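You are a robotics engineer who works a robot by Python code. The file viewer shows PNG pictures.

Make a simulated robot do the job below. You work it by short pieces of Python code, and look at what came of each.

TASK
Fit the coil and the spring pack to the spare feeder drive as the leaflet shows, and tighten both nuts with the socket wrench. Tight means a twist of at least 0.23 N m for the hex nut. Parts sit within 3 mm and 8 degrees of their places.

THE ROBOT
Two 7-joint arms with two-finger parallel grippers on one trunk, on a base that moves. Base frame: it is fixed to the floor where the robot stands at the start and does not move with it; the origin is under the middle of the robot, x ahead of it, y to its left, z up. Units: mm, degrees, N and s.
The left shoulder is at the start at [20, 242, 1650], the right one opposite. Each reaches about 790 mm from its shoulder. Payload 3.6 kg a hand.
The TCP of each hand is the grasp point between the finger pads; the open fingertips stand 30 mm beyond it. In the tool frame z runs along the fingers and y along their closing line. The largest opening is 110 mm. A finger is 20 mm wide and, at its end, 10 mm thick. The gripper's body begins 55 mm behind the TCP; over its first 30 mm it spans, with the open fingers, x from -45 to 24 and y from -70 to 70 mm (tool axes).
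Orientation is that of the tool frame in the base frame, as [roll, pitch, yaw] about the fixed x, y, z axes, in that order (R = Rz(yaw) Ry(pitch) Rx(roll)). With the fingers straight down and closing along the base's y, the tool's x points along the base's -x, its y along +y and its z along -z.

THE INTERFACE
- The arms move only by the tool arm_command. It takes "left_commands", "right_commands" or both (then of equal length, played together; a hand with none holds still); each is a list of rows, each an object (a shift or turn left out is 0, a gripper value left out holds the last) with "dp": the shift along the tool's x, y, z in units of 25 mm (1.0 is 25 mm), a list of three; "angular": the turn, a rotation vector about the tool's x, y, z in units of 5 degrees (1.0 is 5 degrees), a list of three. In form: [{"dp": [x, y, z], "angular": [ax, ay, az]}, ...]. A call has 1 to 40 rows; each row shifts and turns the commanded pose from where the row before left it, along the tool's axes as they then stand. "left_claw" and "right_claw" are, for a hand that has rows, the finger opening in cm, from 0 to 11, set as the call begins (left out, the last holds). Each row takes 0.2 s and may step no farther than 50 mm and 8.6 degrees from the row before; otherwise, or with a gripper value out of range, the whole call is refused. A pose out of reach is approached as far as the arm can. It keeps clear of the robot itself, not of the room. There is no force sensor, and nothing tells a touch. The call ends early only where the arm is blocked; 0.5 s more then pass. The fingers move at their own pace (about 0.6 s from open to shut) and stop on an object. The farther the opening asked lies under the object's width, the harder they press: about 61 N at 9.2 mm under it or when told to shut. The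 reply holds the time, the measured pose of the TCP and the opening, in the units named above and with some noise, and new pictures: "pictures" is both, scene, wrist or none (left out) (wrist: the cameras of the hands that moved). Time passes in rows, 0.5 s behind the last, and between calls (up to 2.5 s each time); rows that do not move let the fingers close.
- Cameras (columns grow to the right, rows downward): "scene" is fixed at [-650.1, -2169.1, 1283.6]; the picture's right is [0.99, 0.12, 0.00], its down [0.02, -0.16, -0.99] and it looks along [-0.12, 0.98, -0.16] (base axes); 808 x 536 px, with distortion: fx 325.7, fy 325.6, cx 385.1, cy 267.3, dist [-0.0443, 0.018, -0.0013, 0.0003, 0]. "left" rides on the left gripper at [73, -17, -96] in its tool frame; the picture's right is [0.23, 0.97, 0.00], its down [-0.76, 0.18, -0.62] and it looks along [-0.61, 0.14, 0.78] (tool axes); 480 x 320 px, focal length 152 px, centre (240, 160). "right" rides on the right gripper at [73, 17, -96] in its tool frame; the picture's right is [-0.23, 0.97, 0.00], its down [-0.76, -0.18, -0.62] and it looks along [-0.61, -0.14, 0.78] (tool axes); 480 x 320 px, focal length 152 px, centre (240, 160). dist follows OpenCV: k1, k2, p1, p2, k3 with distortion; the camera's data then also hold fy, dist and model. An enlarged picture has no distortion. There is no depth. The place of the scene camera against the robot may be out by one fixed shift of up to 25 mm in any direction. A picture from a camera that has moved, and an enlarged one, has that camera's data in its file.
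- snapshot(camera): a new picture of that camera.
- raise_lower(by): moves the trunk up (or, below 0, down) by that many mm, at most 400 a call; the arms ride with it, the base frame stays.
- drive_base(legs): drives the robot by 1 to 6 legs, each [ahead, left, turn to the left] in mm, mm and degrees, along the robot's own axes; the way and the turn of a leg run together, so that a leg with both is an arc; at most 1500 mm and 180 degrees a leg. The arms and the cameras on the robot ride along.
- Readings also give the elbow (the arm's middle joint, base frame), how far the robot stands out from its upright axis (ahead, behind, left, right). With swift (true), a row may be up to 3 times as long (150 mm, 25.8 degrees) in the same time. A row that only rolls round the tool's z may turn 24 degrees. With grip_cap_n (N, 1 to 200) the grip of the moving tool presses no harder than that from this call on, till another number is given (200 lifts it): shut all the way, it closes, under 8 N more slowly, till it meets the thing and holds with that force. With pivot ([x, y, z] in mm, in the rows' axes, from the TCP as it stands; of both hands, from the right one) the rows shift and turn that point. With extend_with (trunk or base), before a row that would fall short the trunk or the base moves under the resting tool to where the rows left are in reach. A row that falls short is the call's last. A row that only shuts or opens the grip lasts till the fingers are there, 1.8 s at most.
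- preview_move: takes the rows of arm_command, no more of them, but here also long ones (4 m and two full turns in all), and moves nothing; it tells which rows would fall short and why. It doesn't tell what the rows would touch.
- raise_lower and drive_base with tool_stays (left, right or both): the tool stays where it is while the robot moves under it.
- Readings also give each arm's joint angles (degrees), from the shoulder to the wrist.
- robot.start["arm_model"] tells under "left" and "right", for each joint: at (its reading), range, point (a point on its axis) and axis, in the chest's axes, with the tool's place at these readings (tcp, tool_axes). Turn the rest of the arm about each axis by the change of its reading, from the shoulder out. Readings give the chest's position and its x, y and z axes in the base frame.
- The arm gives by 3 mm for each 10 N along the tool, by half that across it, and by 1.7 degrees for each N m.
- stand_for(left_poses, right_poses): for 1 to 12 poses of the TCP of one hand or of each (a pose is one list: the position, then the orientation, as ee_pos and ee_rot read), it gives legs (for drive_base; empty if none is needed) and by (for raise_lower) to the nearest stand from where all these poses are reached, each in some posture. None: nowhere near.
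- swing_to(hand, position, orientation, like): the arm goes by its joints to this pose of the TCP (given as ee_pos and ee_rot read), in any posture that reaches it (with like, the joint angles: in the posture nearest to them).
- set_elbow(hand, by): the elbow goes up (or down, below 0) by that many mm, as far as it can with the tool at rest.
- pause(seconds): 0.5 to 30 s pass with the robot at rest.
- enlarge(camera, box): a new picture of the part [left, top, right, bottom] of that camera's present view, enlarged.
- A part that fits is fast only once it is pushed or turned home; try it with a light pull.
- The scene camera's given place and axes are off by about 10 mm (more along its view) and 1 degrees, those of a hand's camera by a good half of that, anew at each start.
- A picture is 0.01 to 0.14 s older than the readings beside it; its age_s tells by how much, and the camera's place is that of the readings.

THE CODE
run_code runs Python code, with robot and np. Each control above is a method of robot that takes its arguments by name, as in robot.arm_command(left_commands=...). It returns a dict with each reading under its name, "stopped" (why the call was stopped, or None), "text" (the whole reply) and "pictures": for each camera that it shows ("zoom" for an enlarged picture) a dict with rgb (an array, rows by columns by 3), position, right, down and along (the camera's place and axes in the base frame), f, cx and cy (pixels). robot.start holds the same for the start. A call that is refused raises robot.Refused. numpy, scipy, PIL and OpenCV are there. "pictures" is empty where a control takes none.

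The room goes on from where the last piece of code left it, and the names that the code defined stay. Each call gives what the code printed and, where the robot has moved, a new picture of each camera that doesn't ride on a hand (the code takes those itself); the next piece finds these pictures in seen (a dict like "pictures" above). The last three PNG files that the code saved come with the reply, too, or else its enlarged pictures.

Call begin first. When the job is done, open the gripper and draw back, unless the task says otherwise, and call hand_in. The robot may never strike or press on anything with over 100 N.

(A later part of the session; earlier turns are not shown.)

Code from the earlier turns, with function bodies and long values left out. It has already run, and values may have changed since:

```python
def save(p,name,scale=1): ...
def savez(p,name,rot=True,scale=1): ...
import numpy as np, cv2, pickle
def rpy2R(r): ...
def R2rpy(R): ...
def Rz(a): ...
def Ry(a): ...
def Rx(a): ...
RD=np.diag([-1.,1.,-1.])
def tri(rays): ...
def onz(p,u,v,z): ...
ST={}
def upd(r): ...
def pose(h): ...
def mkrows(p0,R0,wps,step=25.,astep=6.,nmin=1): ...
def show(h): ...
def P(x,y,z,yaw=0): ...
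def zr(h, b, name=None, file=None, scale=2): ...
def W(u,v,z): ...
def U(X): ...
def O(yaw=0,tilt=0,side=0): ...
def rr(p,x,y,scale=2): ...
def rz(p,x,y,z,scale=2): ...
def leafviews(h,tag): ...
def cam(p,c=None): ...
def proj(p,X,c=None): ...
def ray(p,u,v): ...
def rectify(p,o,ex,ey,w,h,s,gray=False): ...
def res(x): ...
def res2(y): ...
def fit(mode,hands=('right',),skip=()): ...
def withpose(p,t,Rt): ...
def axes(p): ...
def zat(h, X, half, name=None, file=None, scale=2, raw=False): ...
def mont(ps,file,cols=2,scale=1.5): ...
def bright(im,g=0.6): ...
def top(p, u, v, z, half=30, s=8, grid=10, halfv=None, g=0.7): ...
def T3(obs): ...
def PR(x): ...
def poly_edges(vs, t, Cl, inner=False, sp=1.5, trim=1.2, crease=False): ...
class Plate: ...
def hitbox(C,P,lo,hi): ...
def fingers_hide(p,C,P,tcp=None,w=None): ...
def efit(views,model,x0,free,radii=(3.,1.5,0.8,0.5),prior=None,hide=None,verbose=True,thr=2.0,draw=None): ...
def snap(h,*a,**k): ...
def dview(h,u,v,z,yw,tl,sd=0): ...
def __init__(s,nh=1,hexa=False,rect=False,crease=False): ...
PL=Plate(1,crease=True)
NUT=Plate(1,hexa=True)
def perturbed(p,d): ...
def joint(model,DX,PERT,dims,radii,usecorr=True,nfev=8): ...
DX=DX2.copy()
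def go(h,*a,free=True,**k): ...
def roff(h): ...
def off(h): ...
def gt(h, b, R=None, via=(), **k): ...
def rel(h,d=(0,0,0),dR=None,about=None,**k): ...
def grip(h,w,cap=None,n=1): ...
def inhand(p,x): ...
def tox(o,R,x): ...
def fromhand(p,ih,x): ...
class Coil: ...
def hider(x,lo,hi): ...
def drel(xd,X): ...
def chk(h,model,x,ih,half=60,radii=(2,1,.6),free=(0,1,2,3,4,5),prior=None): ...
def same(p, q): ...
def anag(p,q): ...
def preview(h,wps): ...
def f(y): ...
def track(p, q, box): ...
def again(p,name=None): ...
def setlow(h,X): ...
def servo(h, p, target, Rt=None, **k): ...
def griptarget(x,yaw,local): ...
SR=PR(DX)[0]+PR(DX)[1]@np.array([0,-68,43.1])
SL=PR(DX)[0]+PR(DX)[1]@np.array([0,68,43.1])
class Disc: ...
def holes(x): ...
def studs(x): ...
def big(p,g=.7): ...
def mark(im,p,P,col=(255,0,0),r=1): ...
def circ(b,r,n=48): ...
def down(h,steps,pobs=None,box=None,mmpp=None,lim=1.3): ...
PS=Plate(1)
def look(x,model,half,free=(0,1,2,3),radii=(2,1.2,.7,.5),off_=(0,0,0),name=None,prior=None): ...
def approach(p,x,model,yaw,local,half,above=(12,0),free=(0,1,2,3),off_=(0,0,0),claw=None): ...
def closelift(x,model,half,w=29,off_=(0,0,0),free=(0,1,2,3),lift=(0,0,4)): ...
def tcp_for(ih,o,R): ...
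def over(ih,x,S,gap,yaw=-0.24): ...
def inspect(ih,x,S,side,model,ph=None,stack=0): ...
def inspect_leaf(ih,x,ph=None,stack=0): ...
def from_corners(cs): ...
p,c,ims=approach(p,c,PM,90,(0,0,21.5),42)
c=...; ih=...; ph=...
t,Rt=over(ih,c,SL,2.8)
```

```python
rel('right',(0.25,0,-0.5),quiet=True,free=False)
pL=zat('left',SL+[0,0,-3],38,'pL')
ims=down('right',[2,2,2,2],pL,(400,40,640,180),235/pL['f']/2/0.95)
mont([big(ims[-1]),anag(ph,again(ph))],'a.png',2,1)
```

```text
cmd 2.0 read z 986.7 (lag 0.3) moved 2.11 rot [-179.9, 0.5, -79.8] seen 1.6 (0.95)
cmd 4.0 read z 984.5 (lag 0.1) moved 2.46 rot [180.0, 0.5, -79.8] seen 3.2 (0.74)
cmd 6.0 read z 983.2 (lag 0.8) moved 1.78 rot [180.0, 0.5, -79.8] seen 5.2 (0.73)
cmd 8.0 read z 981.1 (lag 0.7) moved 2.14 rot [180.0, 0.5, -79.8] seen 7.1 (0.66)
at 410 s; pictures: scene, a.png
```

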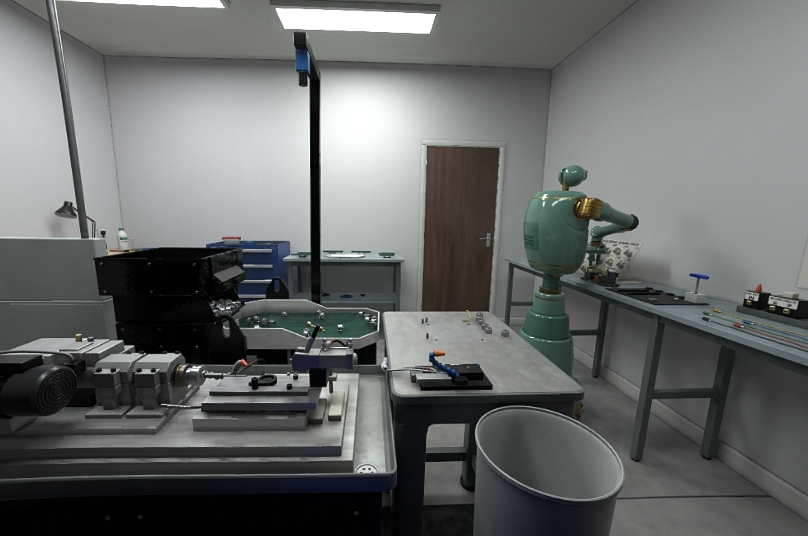

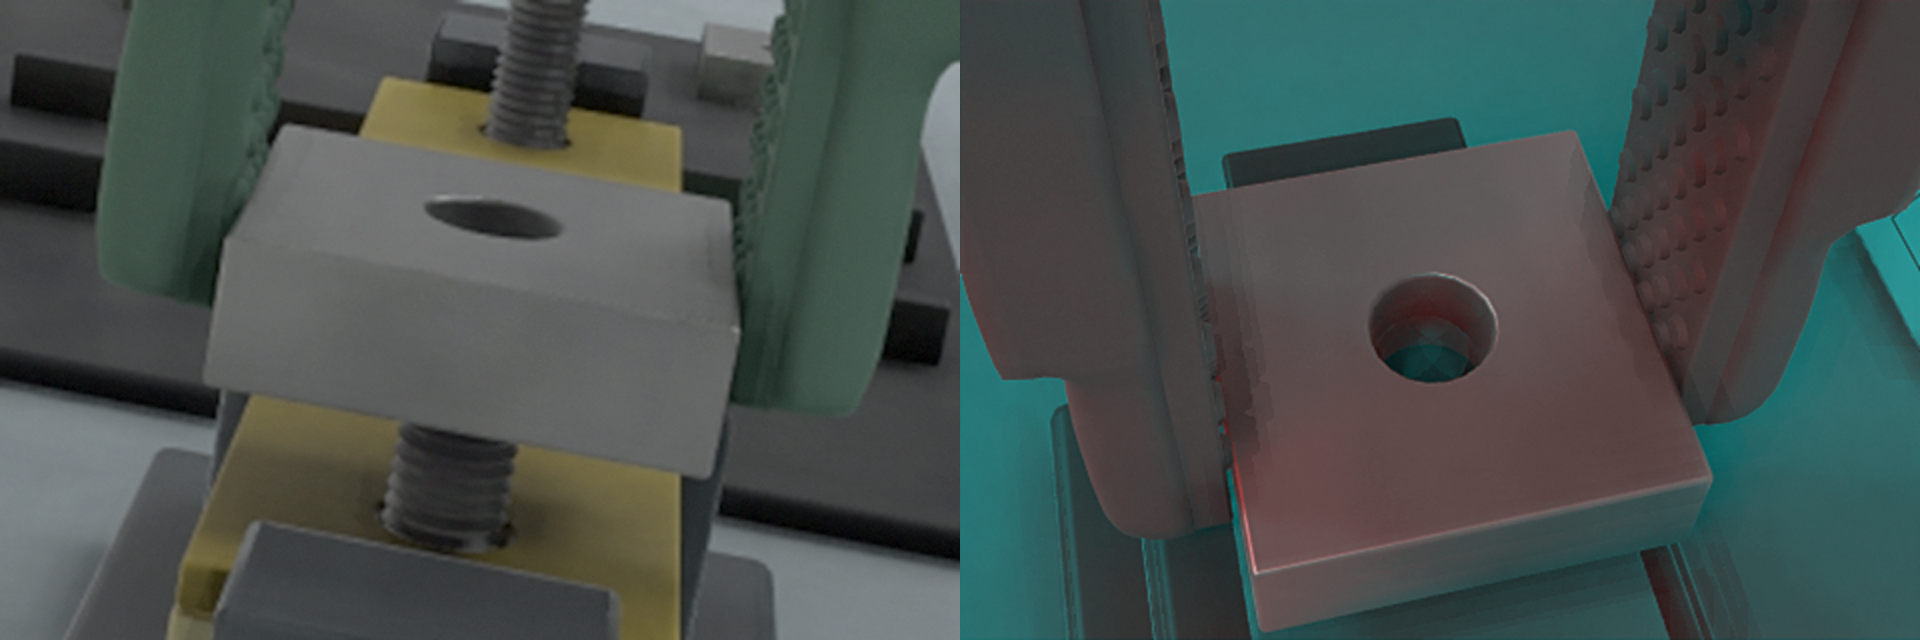

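```python
down('right',[4,3,3,3])
down('right',[1.5,1.5,1.5,1.5])
a=big(zat('left',W(490,40,935),50))
rel('right',(0,0,1.2),quiet=True,free=False)
grip('right',50)
rel('right',(0,0,45),step=15,quiet=True)
p,xx,im0=look(np.r_[U(SL)[:2],945,-0.24,0,0,38,38,11.4,10.8,0],PL,50,radii=(1.5,1,.6))
gt('right',(432.5,-503.5,925),O(89.76),via=[((490,-200,1012),None),((432.5,-503.5,980),None)],claw=50,settle=1)
p,c,im=look(np.array([432.5,-503.5,867,-0.24,0,0,38,38,11.4,10.8,0]),PL,45,radii=(3,2,1,.6))
p,c,ims=approach(p,c,PM,90,(0,0,21.5),42)
ih=inhand(p,c)
if abs(ih[0][1])<1.5 and abs(ih[0][2]-21.5)<1.2:
    ph,c,ih,an=closelift(c,PM,42); ims.append(an)
mont([a,im0]+ims[1:],'a.png',2,.8)
```

```text
cmd 4.0 read z 976.0 (lag -0.4) moved 5.23 rot [180.0, 0.5, -79.8]
cmd 7.0 read z 973.9 (lag 0.5) moved 2.23 rot [180.0, 0.5, -79.8]
cmd 10.0 read z 970.5 (lag 0.1) moved 3.42 rot [180.0, 0.5, -79.8]
cmd 13.0 read z 967.6 (lag 0.2) moved 3.51 rot [180.0, 0.3, -79.8]
cmd 1.5 read z 967.4 (lag 1.5) moved 0.54 rot [180.0, 0.3, -79.8]
cmd 3.0 read z 967.3 (lag 2.9) moved 0.14 rot [180.0, 0.3, -79.8]
not following
right w 50.3 pos [490.3   37.73 965.9 ] t 414.4
[491.19  39.32 944.2    0.09   0.     0.  ] n [111] med 0.03
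right at [ 512.9 -421.1  923.9] [-180.0, 0.0, -80.4] err [-0.98 -2.59 -1.48] [ 0.02  0.18 -0.18] w 50.3 q [73.5, 82.5, -110.2, 114.0, 86.2, -65.0, -33.3]
[ 432.89 -502.67  867.92   -0.37    0.      0.  ] n [134] med 0.04
[ 432.59 -503.12  867.82   -0.35    0.      0.  ] n [123] med 0.04
  inhand [ 0.76  0.33 33.81] rot err [ 0.01 -0.01  0.  ] [73.4, 79.2, -114.4, 110.6, 83.3, -60.0, -33.3]
[ 432.49 -502.94  867.65   -0.3     0.      0.  ] n [119] med 0.02
  inhand [-0.29  0.47 21.57] rot err [ 0.01 -0.02  0.03] [71.8, 77.7, -114.7, 108.5, 82.0, -57.6, -33.7]
right w 37.5 pos [ 433.61 -502.63  889.3 ] t 424.3
[ 432.78 -502.79  867.18   -0.55    0.      0.  ] n [75] med 0.03
  inhand [-0.44  0.16 22.24]
  w 37.5
at 425 s; pictures: scene, a.png
```

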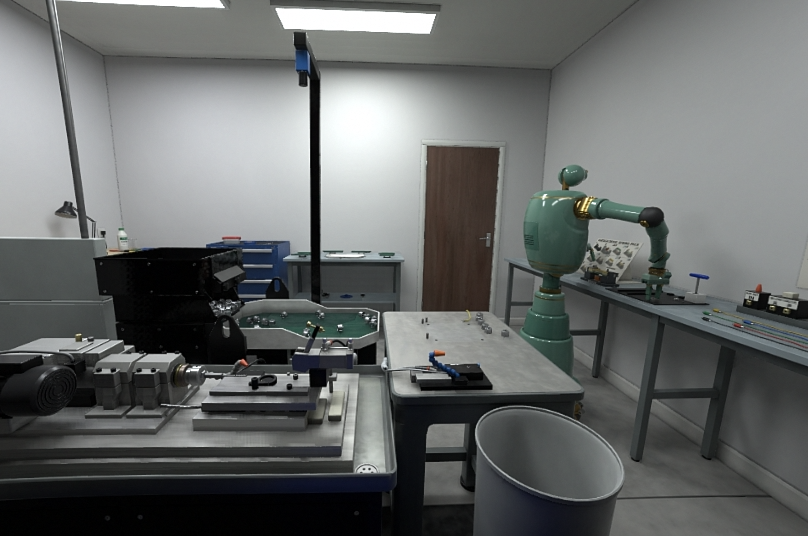

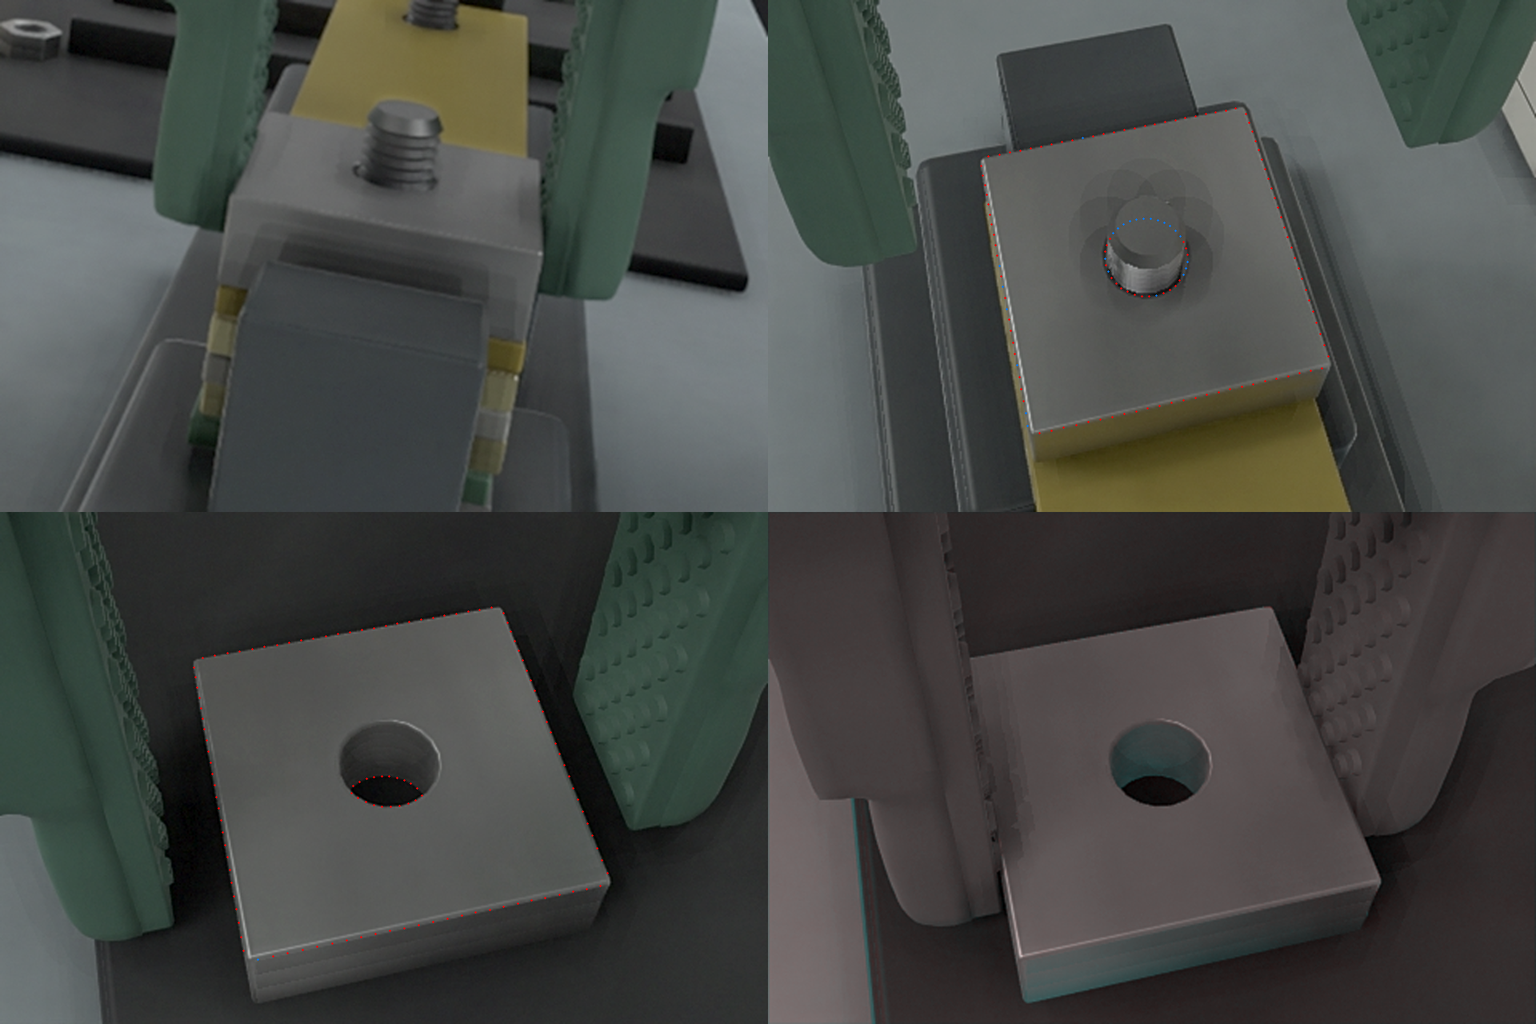

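```python
rel('right',(10,0,112),step=12,quiet=True); print(ST['right_grip_width'])
t,Rt=over(ih,c,SR,18)
gt('right',t,Rt,via=[((490,-300,1008),None)],step=18)
t,Rt=over(ih,c,SR,2.3)
gt('right',t,Rt,step=5,settle=1)
pr,pL,h,zs=inspect(ih,c,SR,-1,PS,ph,stack=22)
```

```text
37.5
right at [ 499.8   -9.4 1005.5] [-180.0, 0.0, -80.4] err [-0.03 -1.19 -0.69] [ 0.02  0.23 -0.4 ] w 37.5 q [85.1, 15.3, -104.6, 106.2, 104.5, -91.1, 30.7]
right at [499.7 -11.3 990. ] [-180.0, 0.0, -80.4] err [-0.09 -3.05 -0.49] [ 0.02  0.23 -0.4 ] w 37.5 q [83.1, 15.1, -105.3, 104.9, 102.1, -90.1, 29.9]
left cam: du(stud-hole) -0.48 gap 0.52  right cam hole [490.04 -96.49 967.49] nominal stud [489.9  -96.55 954.2 ]
at 434 s; pictures: scene, a.png
```

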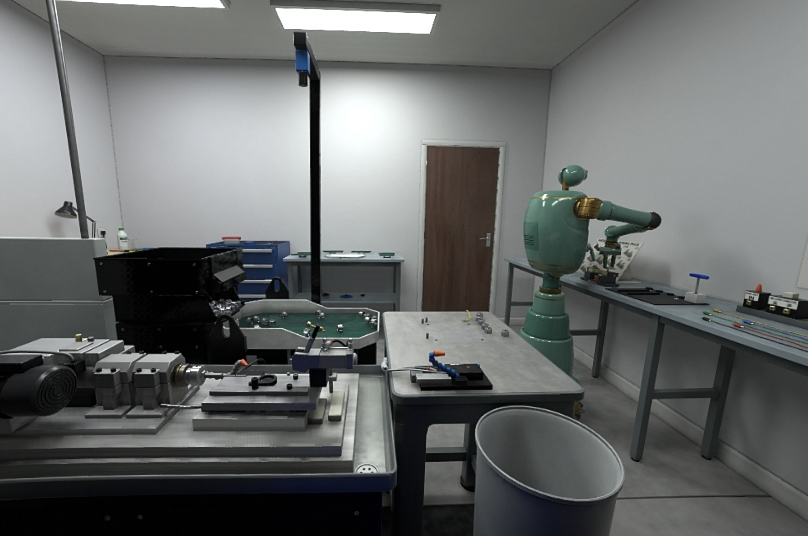

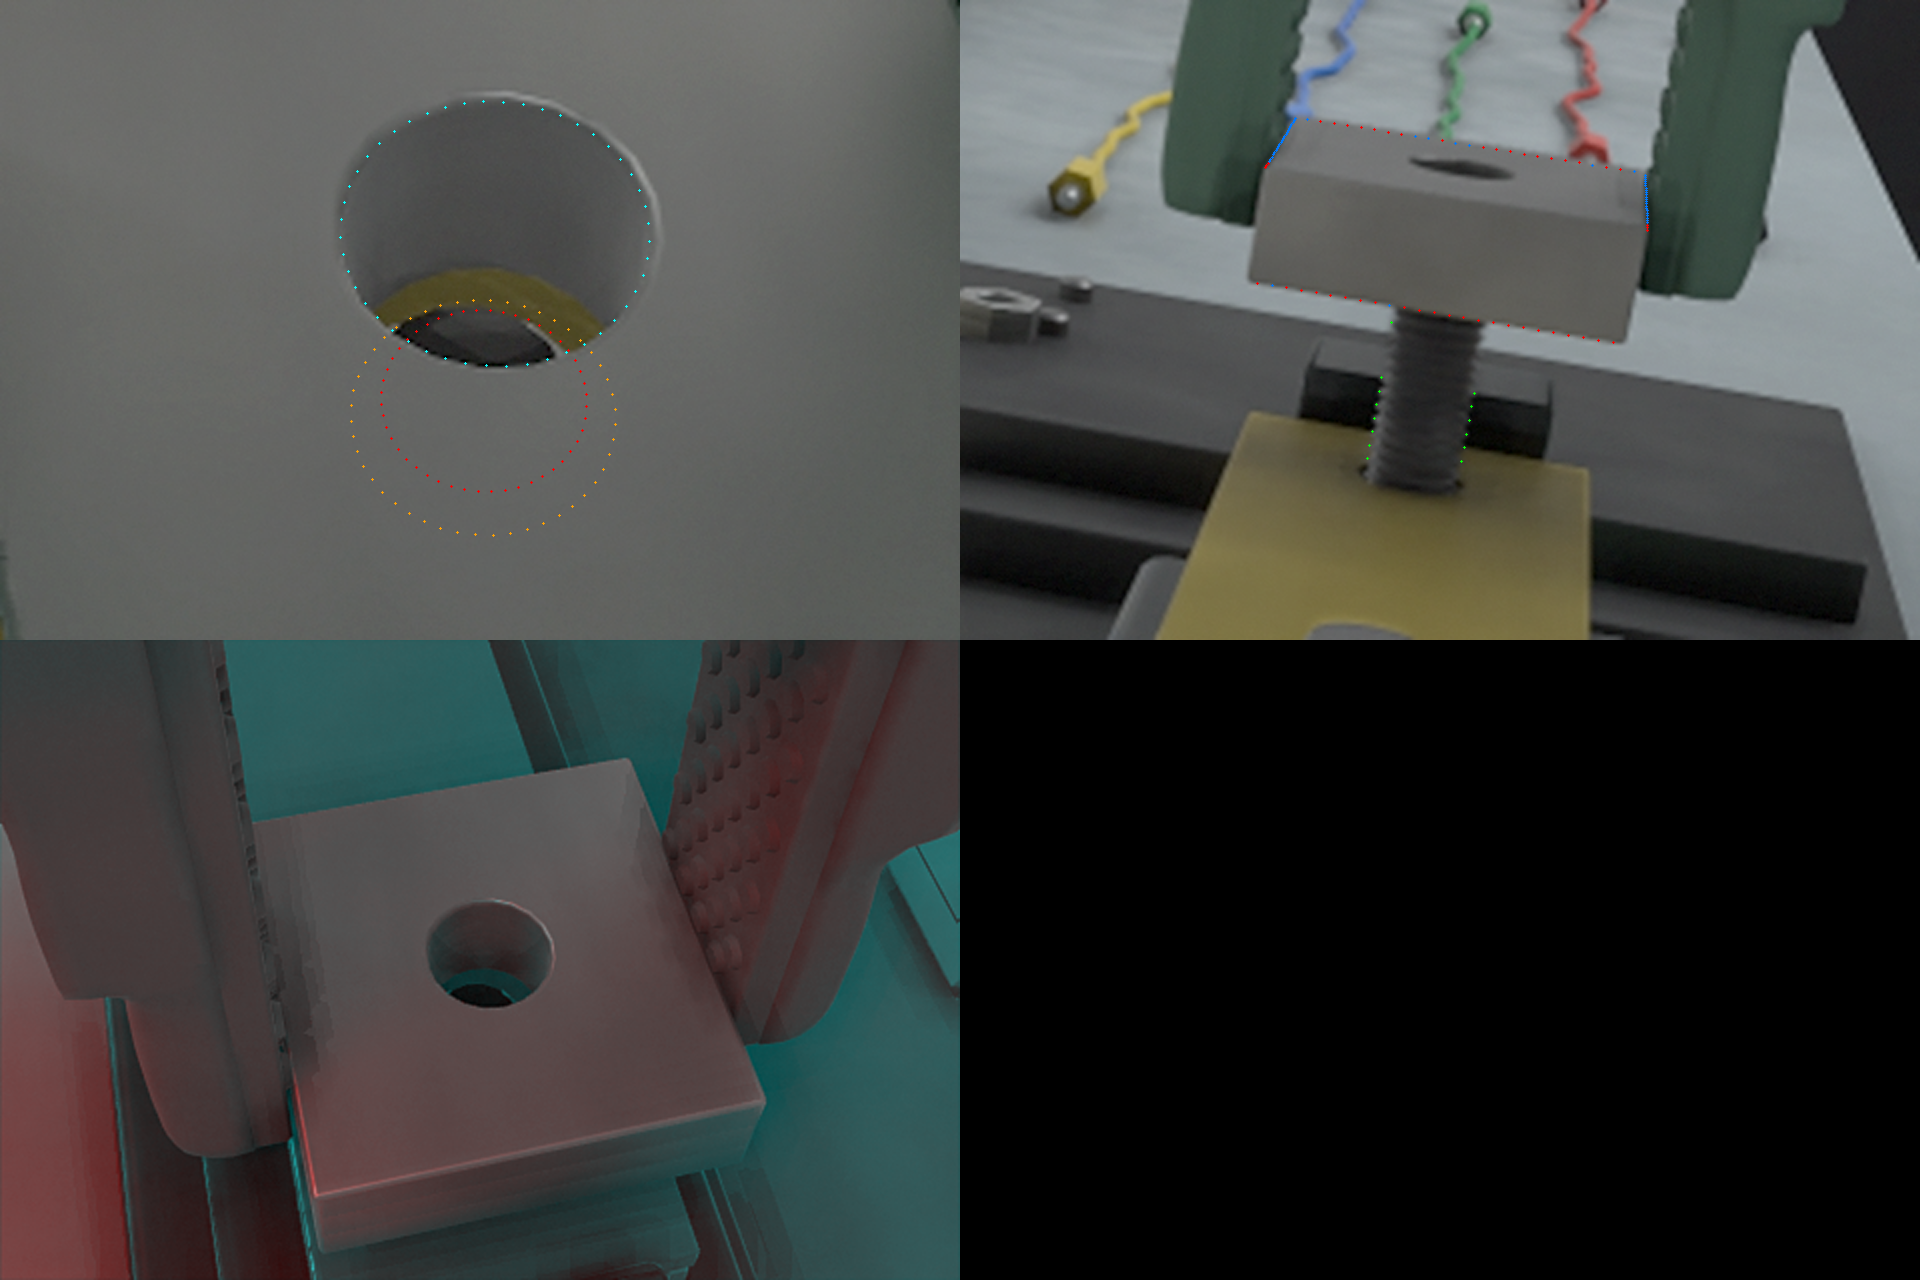

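```python
rel('right',(-0.4,-0.1,0),quiet=True,free=False)
pL=zat('left',SR+[0,0,-3],38,'pL')
ims=down('right',[2,2,2,2],pL,(270,170,720,300),368/pL['f']/2/0.98)
mont([big(ims[-1]),anag(ph,again(ph))],'a.png',2,1)
```

```text
cmd 2.0 read z 988.7 (lag 0.6) moved 1.50 rot [-180.0, 0.0, -80.4] seen 1.9 (0.95)
cmd 4.0 read z 985.9 (lag -0.2) moved 2.86 rot [-180.0, 0.0, -80.4] seen 3.8 (0.83)
cmd 6.0 read z 982.7 (lag -1.4) moved 3.35 rot [-180.0, 0.0, -80.4] seen 5.9 (0.78)
cmd 8.0 read z 981.8 (lag -0.3) moved 1.45 rot [179.9, 0.0, -80.4] seen 7.8 (0.70)
at 436 s; pictures: scene, a.png
```

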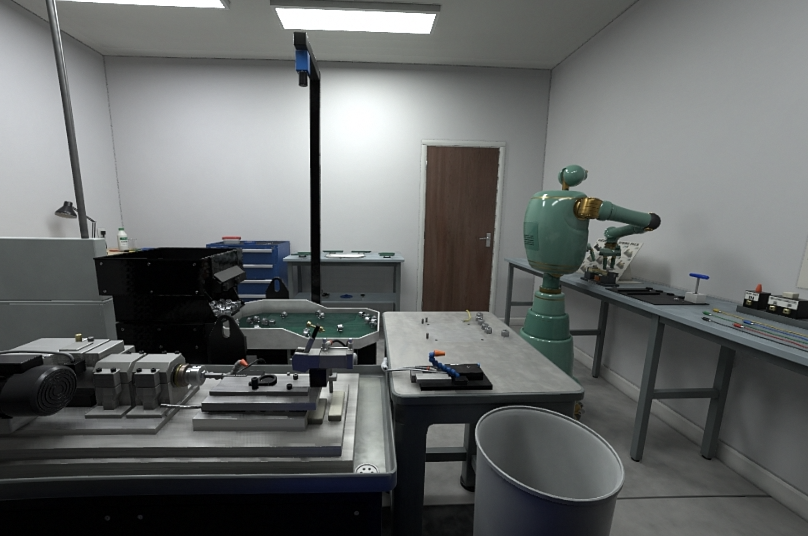

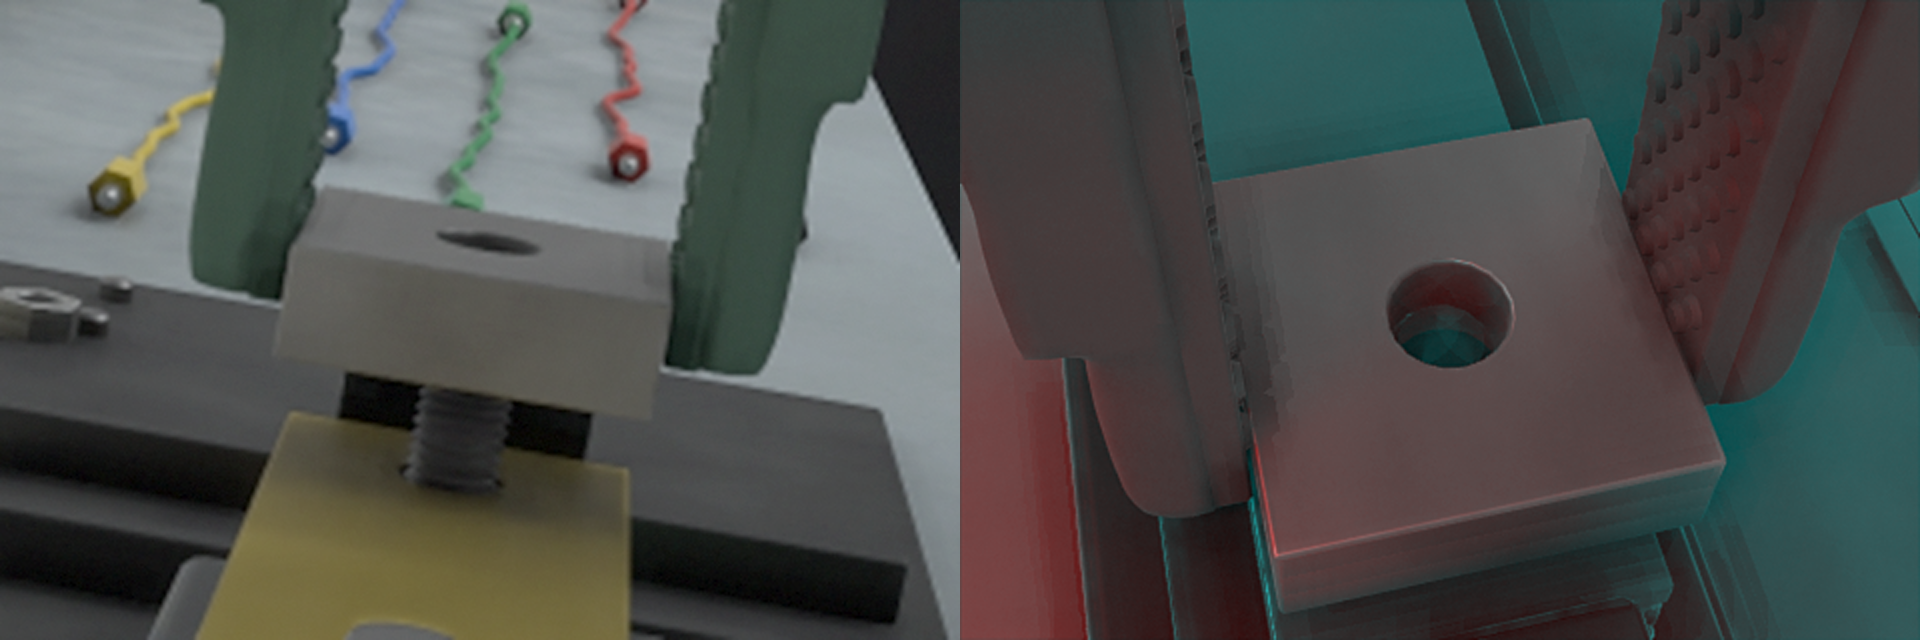

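```python
down('right',[4,3,3,3])
down('right',[1.5,1.5,1.5,1.5])
rel('right',(0,0,1.2),quiet=True,free=False)
grip('right',50)
rel('right',(0,0,45),step=15,quiet=True)
p,xx,im0=look(np.r_[U(SR)[:2],945,-0.24,0,0,38,38,11.4,10.8,0],PL,50,radii=(1.5,1,.6))
gt('right',(610,-288,925),O(10),via=[((520,-220,1012),O(60)),((610,-288,980),O(10))],claw=40,settle=1)
N1=np.array([609.5,-288,864,-20,0,0,17,17,8,10.3,0])
p,n1,im=look(N1,NUT,30,radii=(2,1,.6),name='n1a')
mont([im0,im],'a.png',2,1)
mont([top(p,610,-288,868,22,14,5,g=.5),top(p,610,-288,864,22,14,5,g=.5)],'b.png',2,1)
```

```text
cmd 4.0 read z 977.4 (lag -0.7) moved 4.52 rot [-180.0, 0.0, -80.4]
cmd 7.0 read z 974.2 (lag -0.9) moved 3.33 rot [-180.0, 0.0, -80.4]
cmd 10.0 read z 971.7 (lag -0.4) moved 2.87 rot [-180.0, 0.0, -80.4]
cmd 13.0 read z 968.6 (lag -0.5) moved 3.46 rot [-180.0, 0.0, -80.4]
cmd 1.5 read z 968.2 (lag 0.6) moved 0.75 rot [-180.0, 0.0, -80.4]
cmd 3.0 read z 967.8 (lag 1.7) moved 0.83 rot [-180.0, 0.0, -80.4]
cmd 4.5 read z 967.8 (lag 3.2) moved 0.00 rot [-180.0, 0.0, -80.4]
not following
right w 50.8 pos [490.49 -97.66 964.  ] t 441.1
[489.22 -97.18 946.42  -0.31   0.     0.  ] n [122] med 0.10
right at [ 651.4 -177.   924. ] [-179.8, 0.1, -160.0] err [ 0.44 -1.61 -1.34] [-0.13  0.02 -0.02] w 40.2 q [79.0, 34.9, -107.3, 84.7, 100.7, -75.5, 65.1]
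[ 608.91 -288.95  865.96  -19.88    0.      0.  ] n [72] med 0.04
at 446 s; pictures: scene, a.png, b.png
```

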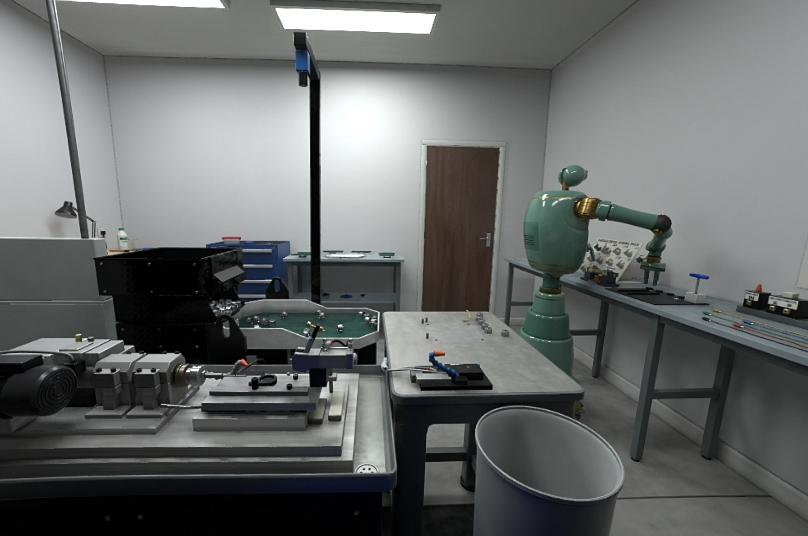

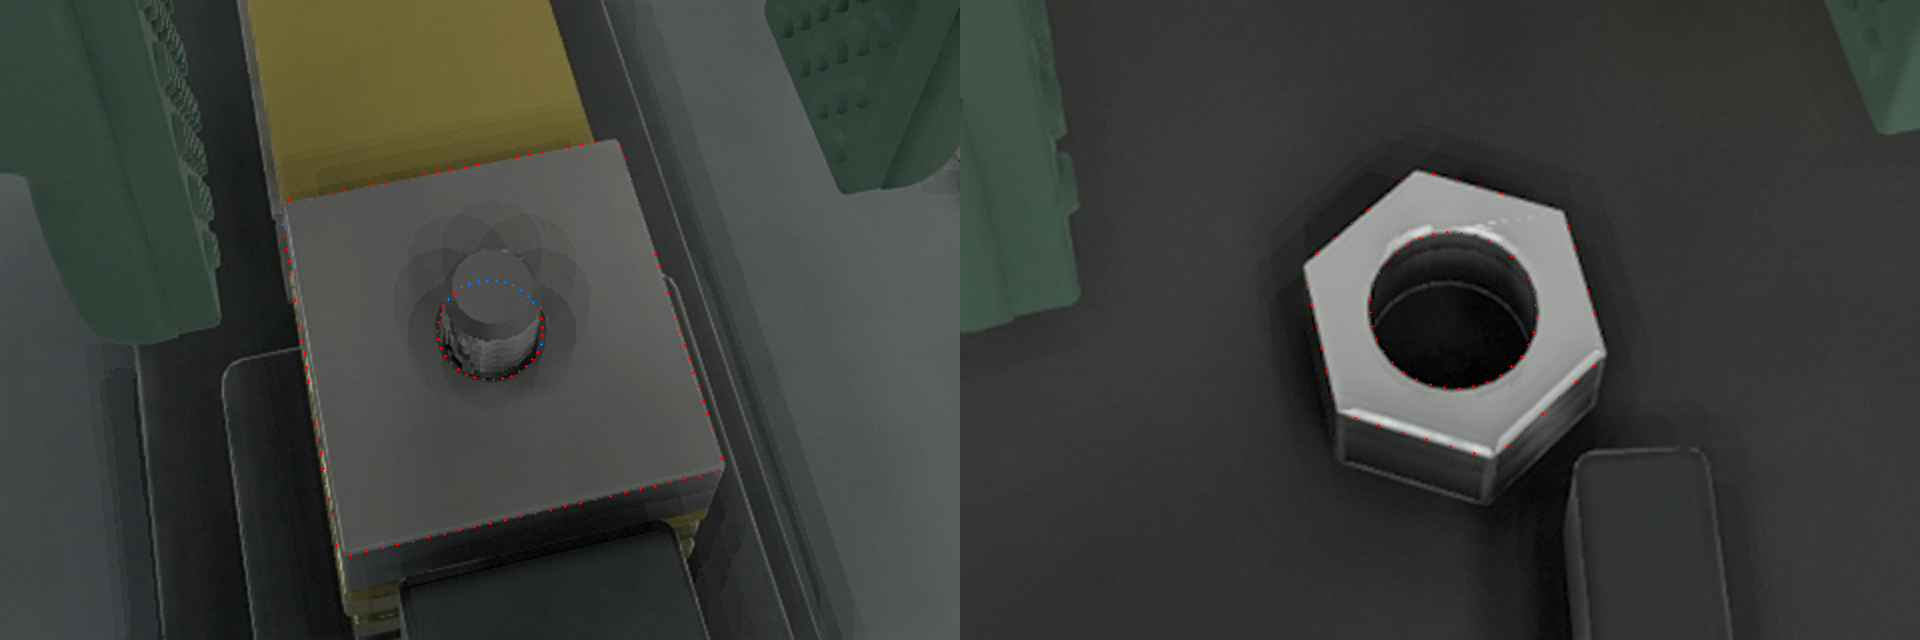

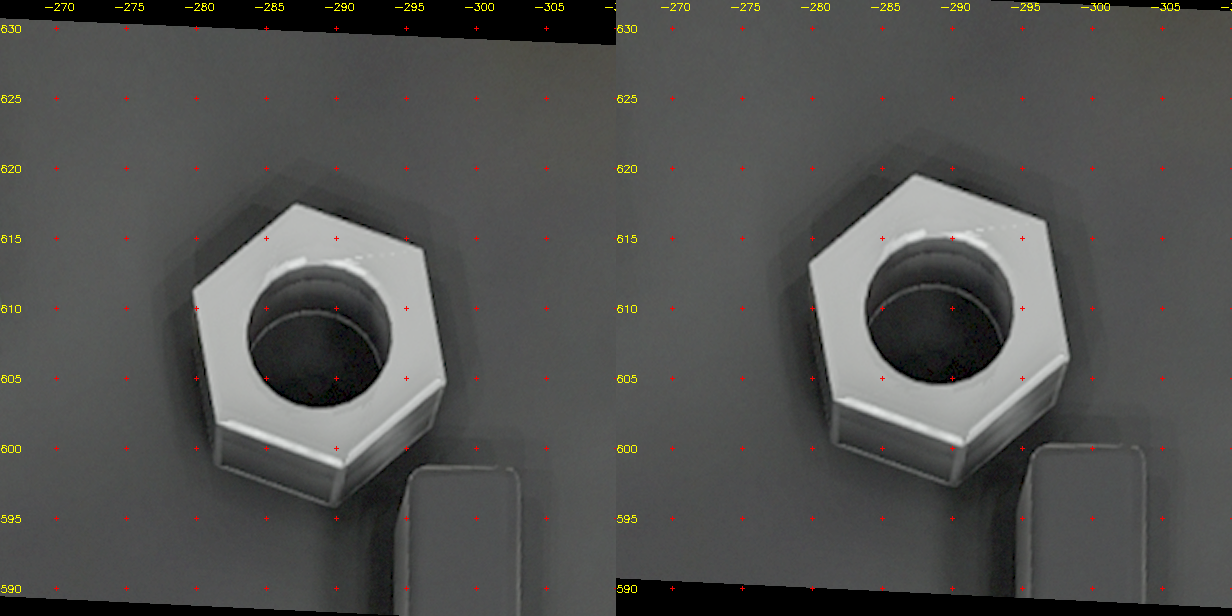

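```python
N1=np.array([609.7,-289,864.2,-20,0,0,17.2,17.2,8,10.4,0])
p,n1,im=look(N1,NUT,30,free=(0,1,3,6,9),radii=(2,1,.6))
p,n1,ims=approach(p,n1,NUT,30,(0,0,26),22,above=(10,0),free=(0,1,3),claw=25)
p,nn,im=look(n1,NUT,22,free=(0,1,2,3),radii=(1,.6)); print(inhand(p,nn)[0])
mont(ims,'a.png',2,1)
```

```text
[ 609.75 -289.1   864.2   -19.94    0.      0.     17.15   17.2     8.     10.56] n [72] med 0.02
[ 610.41 -288.74  864.2   -19.96    0.      0.  ] n [64] med 0.02
  inhand [-1.14 -0.   36.25] rot err [0.08 0.16 0.01] [76.1, 33.8, -107.3, 81.6, 98.5, -72.9, 63.3]
[ 609.85 -289.29  864.2   -20.12    0.      0.  ] n [64] med 0.02
  inhand [ 1.17  0.11 26.  ] rot err [-0.4   0.1  -0.11] [74.7, 33.1, -106.8, 79.5, 98.1, -71.6, 61.5]
[ 609.92 -289.28  864.06  -20.16    0.      0.  ] n [64] med 0.02
[ 1.11  0.11 26.13]
at 448 s; pictures: scene, a.png
```

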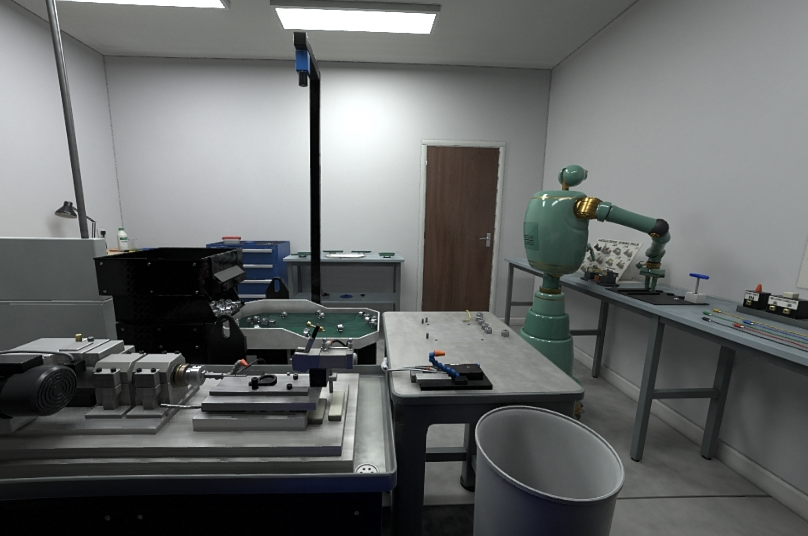

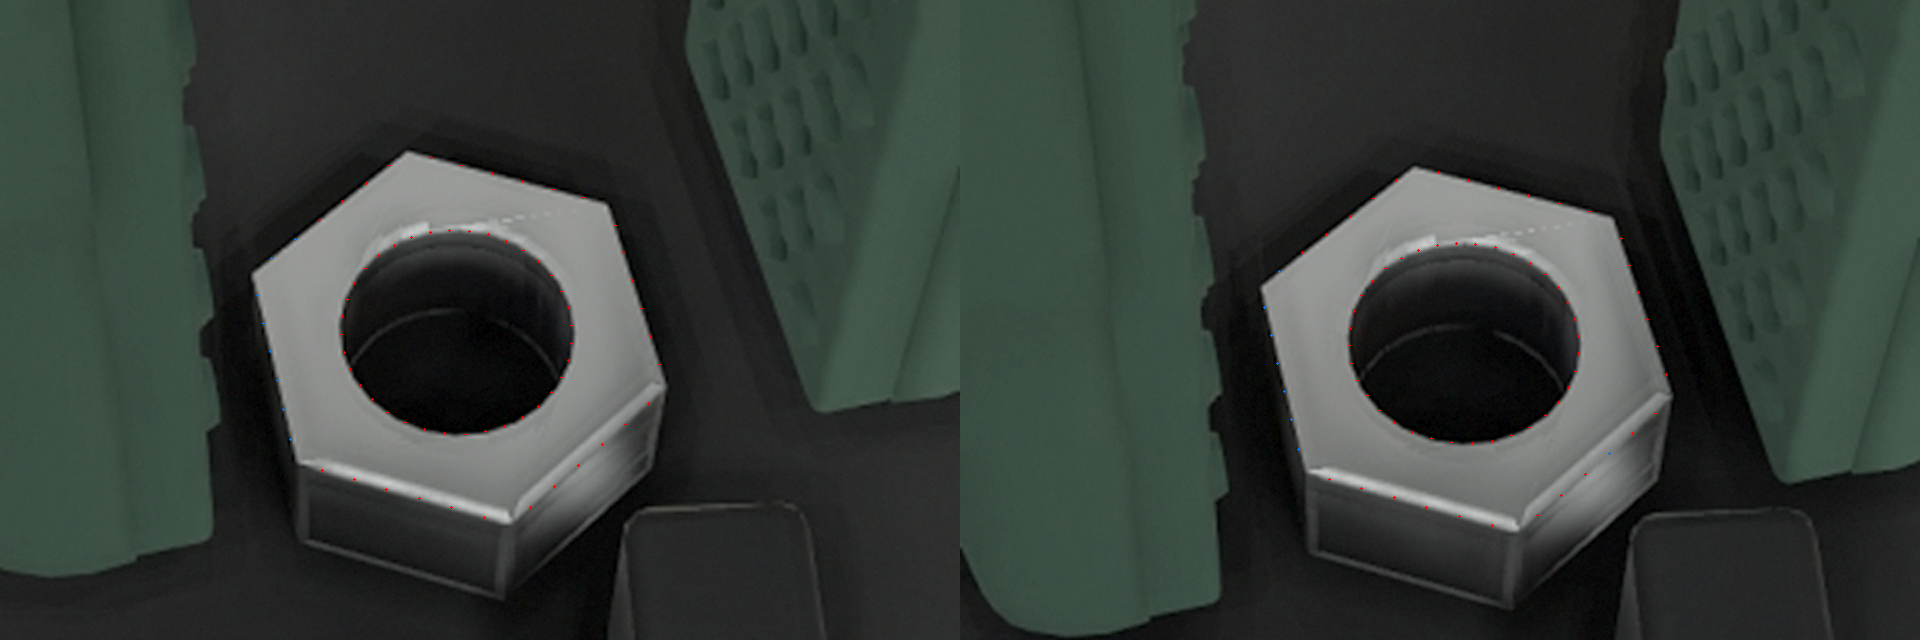

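```python
n1[6]=17.15; n1[9]=10.55
rel('right',(-0.5,0,0),quiet=True,free=False)
for i in range(7):
    last=pose('right')[0]
    rel('right',(0,0,-1),quiet=True,free=False)
    p=zat('right',PR(n1)[0],22); nn=efit([p],NUT,n1,[0,1,2,3],radii=(1.5,1,.6),verbose=False)
    mv=np.linalg.norm(pose('right')[0]-last)
    print(i+1,inhand(p,nn)[0],U(pose('right')[0]),'moved %.2f'%mv,ST['right_ee_rot'])
    if mv<0.2 and i>1: break
```

```text
1 [ 0.63  0.83 26.14] [ 609.91 -289.41  890.1 ] moved 0.57 [179.7, 0.2, -160.0]
2 [ 0.7  0.4 25.6] [ 609.11 -288.76  888.4 ] moved 1.99 [179.6, 0.2, -159.9]
3 [ 0.95  0.54 23.83] [ 610.24 -289.26  887.7 ] moved 1.42 [179.7, 0.2, -159.8]
4 [ 1.36  0.51 23.45] [ 610.67 -289.13  887.3 ] moved 0.60 [179.7, 0.2, -159.8]
5 [ 0.77  0.23 22.07] [ 610.32 -289.38  885.2 ] moved 2.14 [179.7, 0.1, -160.0]
6 [ 0.77  0.21 22.09] [ 610.32 -289.38  885.2 ] moved 0.00 [179.7, 0.0, -160.0]
at 452 s; pictures: scene, 788_zoom.png, 790_zoom.png, 792_zoom.png
```

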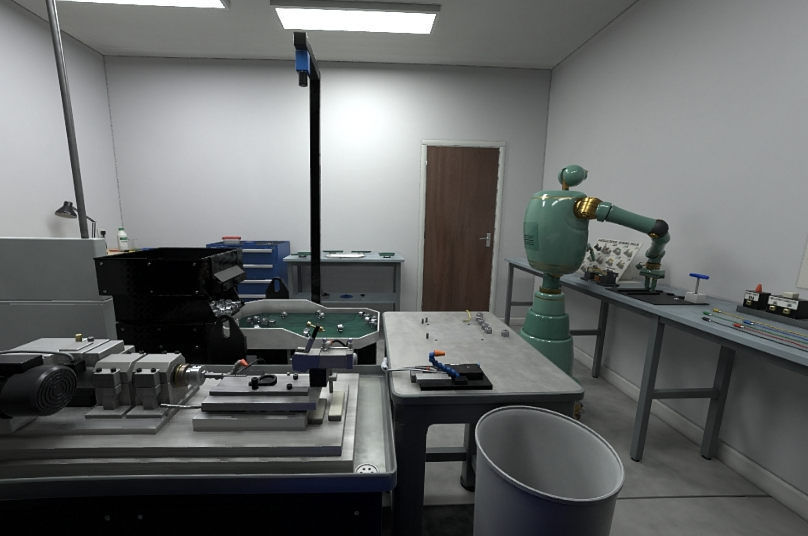

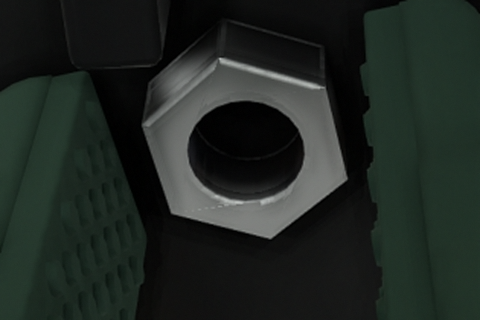

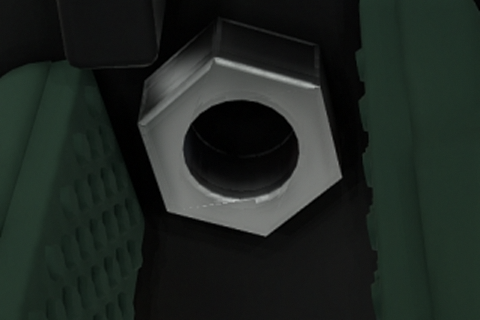

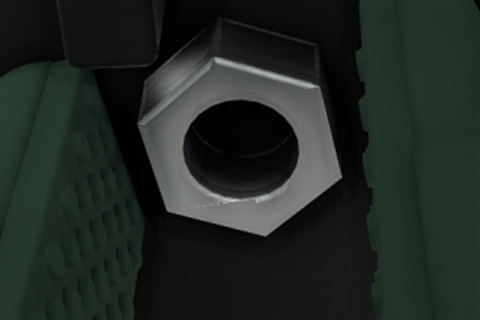

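```python
rel('right',(-0.4,0.1,2.5),quiet=True,free=False)
p,nn,im=look(nn,NUT,22,radii=(1.5,1,.6)); print(inhand(p,nn)[0])
ph,nn,ih,an=closelift(nn,NUT,22,w=9)
mont([im,an],'a.png',2,1)
```

```text
[ 609.65 -288.68  863.55  -20.09    0.      0.  ] n [64] med 0.02
[ 0.53  0.15 23.51]
right w 16.1 pos [ 610.83 -288.25  887.9 ] t 453.8
[ 609.76 -288.66  863.52  -21.01    0.      0.  ] n [33] med 0.03
  inhand [ 0.62  0.14 23.75]
  w 16.1
at 455 s; pictures: scene, a.png
```

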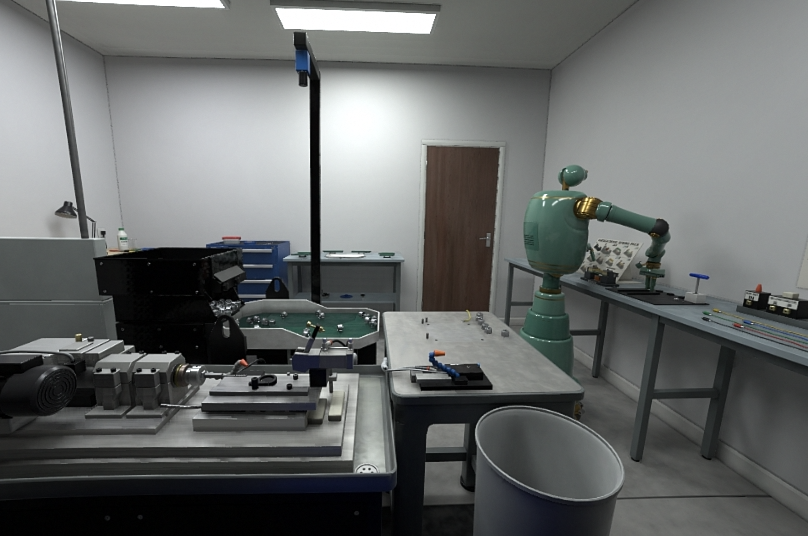

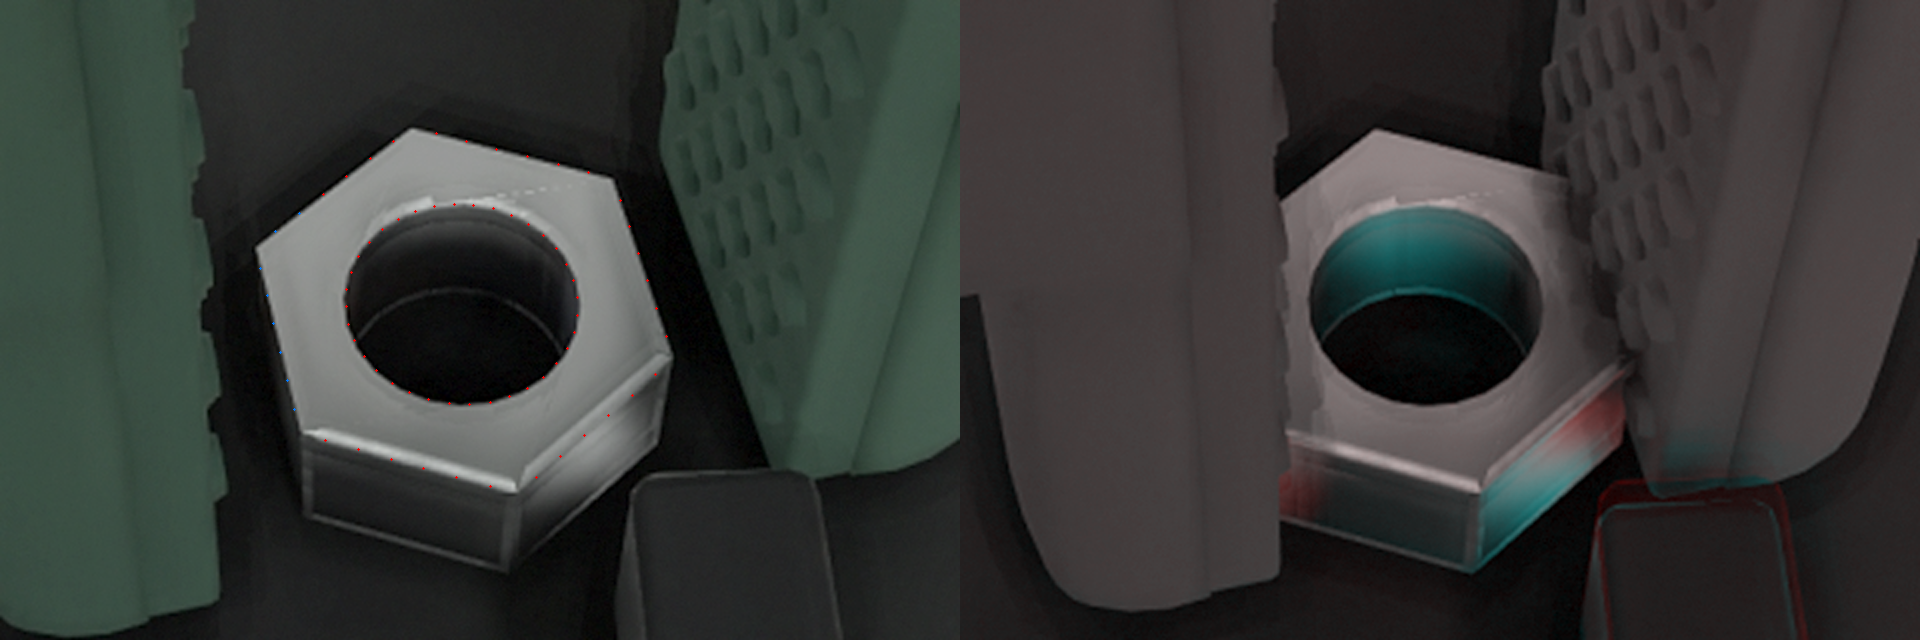

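```python
ihn=(np.array([0.55,0.14,23.6]),(Rz(30)@RD).T)
rel('right',(0,0,105),step=12,quiet=True); print(ST['right_grip_width'])
preview('left',[(W(507,175,975),O(-90,50))])
gt('left',(507,175,975),O(-90,50),settle=1); print(U(ST['left_elbow']))
pL0=zat('left',W(490,40,935),55,'oL0b'); dr=[]
xdL=efit([pL0],Drive(('stud','stop','ped'),coil=True,stack=34),DX,[0,2],radii=(2.5,1.5,.8),thr=1.2,draw=dr)
mont(dr,'a.png',1,1)
preview('right',[(W(520,-150,1005),O(90)),(W(490,40,1005),O(150)),(W(490,40,1005),O(210)),(W(490,40,1005),O(270)),(W(490,40,985),O(270))]+[(W(490,40,985),O(a)) for a in range(240,-31,-30)])
```

```text
16.1
every row is in reach
left at [468.9 261.1 975.4] [180.0, 50.0, 99.9] err [0.92 1.39 0.92] [-0.03  0.12 -0.2 ] w 110.2 q [22.4, 61.8, -40.7, 99.8, 130.7, -71.9, -61.6]
[ 248.07  428.43 1170.  ]
[490.53 -28.55 912.58  -0.24   0.     0.  ] n [107] med 0.19
every row is in reach
at 458 s; pictures: scene, a.png
```

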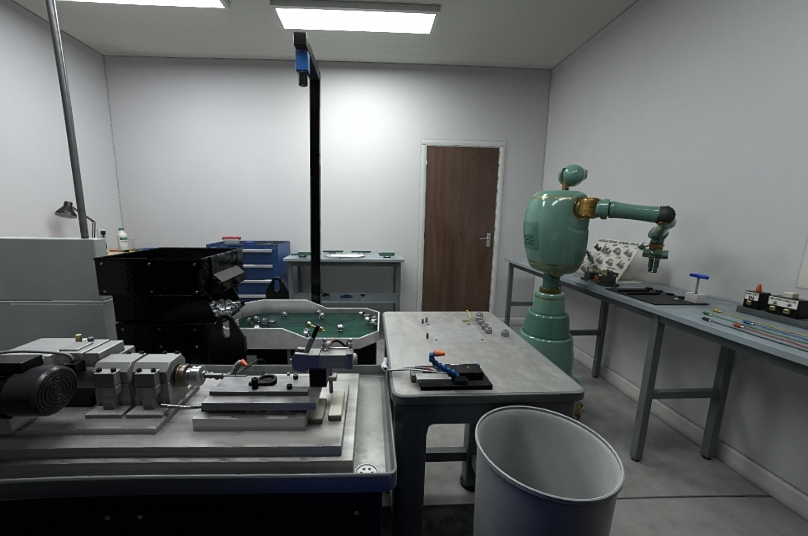

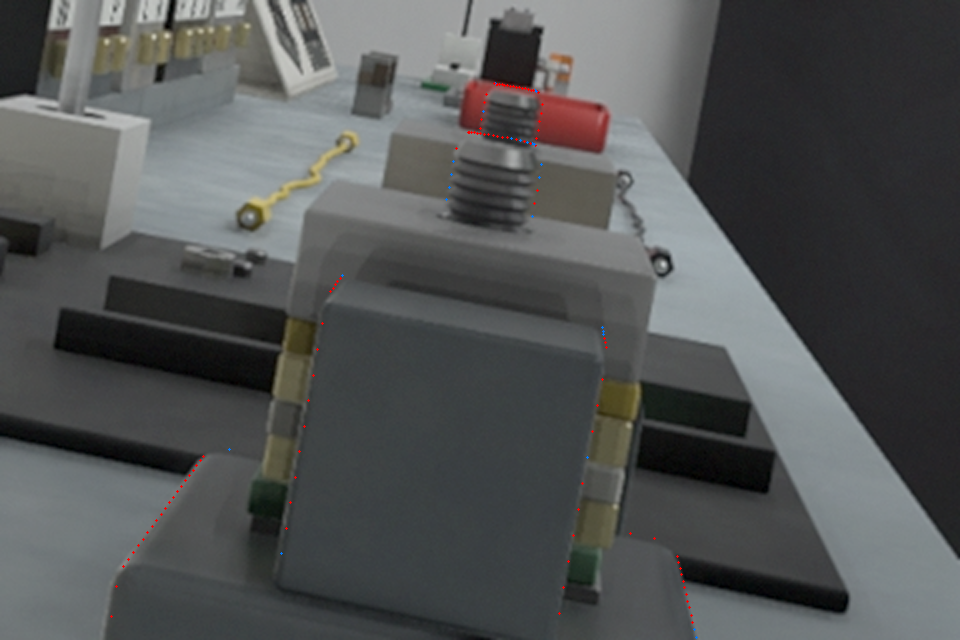

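```python
t,Rt=over(ihn,nn,SL,15,yaw=240); print(t)
gt('right',t,Rt,via=[((530,-170,1005),O(90)),((490,-60,1005),O(150)),((490,20,1005),O(210))],step=20,astep=8,settle=1)
pr=zat('right',SL+[0,0,10],30,'pn'); savez(pr,'b.png',scale=2)
pL=zat('left',SL+[0,0,5],45,'pL'); savez(pL,'c.png',scale=2)
mont([anag(ph,again(ph))],'a.png',1,1)
```

```text
[ 490.32   38.9  1000.8 ]
right at [ 477.4  123.7 1002.2] [180.0, -0.1, 99.8] err [ 1.04 -1.86  0.96] [ 0.11  0.19 -0.22] w 16.1 q [70.7, -8.1, -89.7, 80.1, 102.4, -108.8, -146.6]
at 465 s; pictures: scene, b.png, c.png, a.png
```

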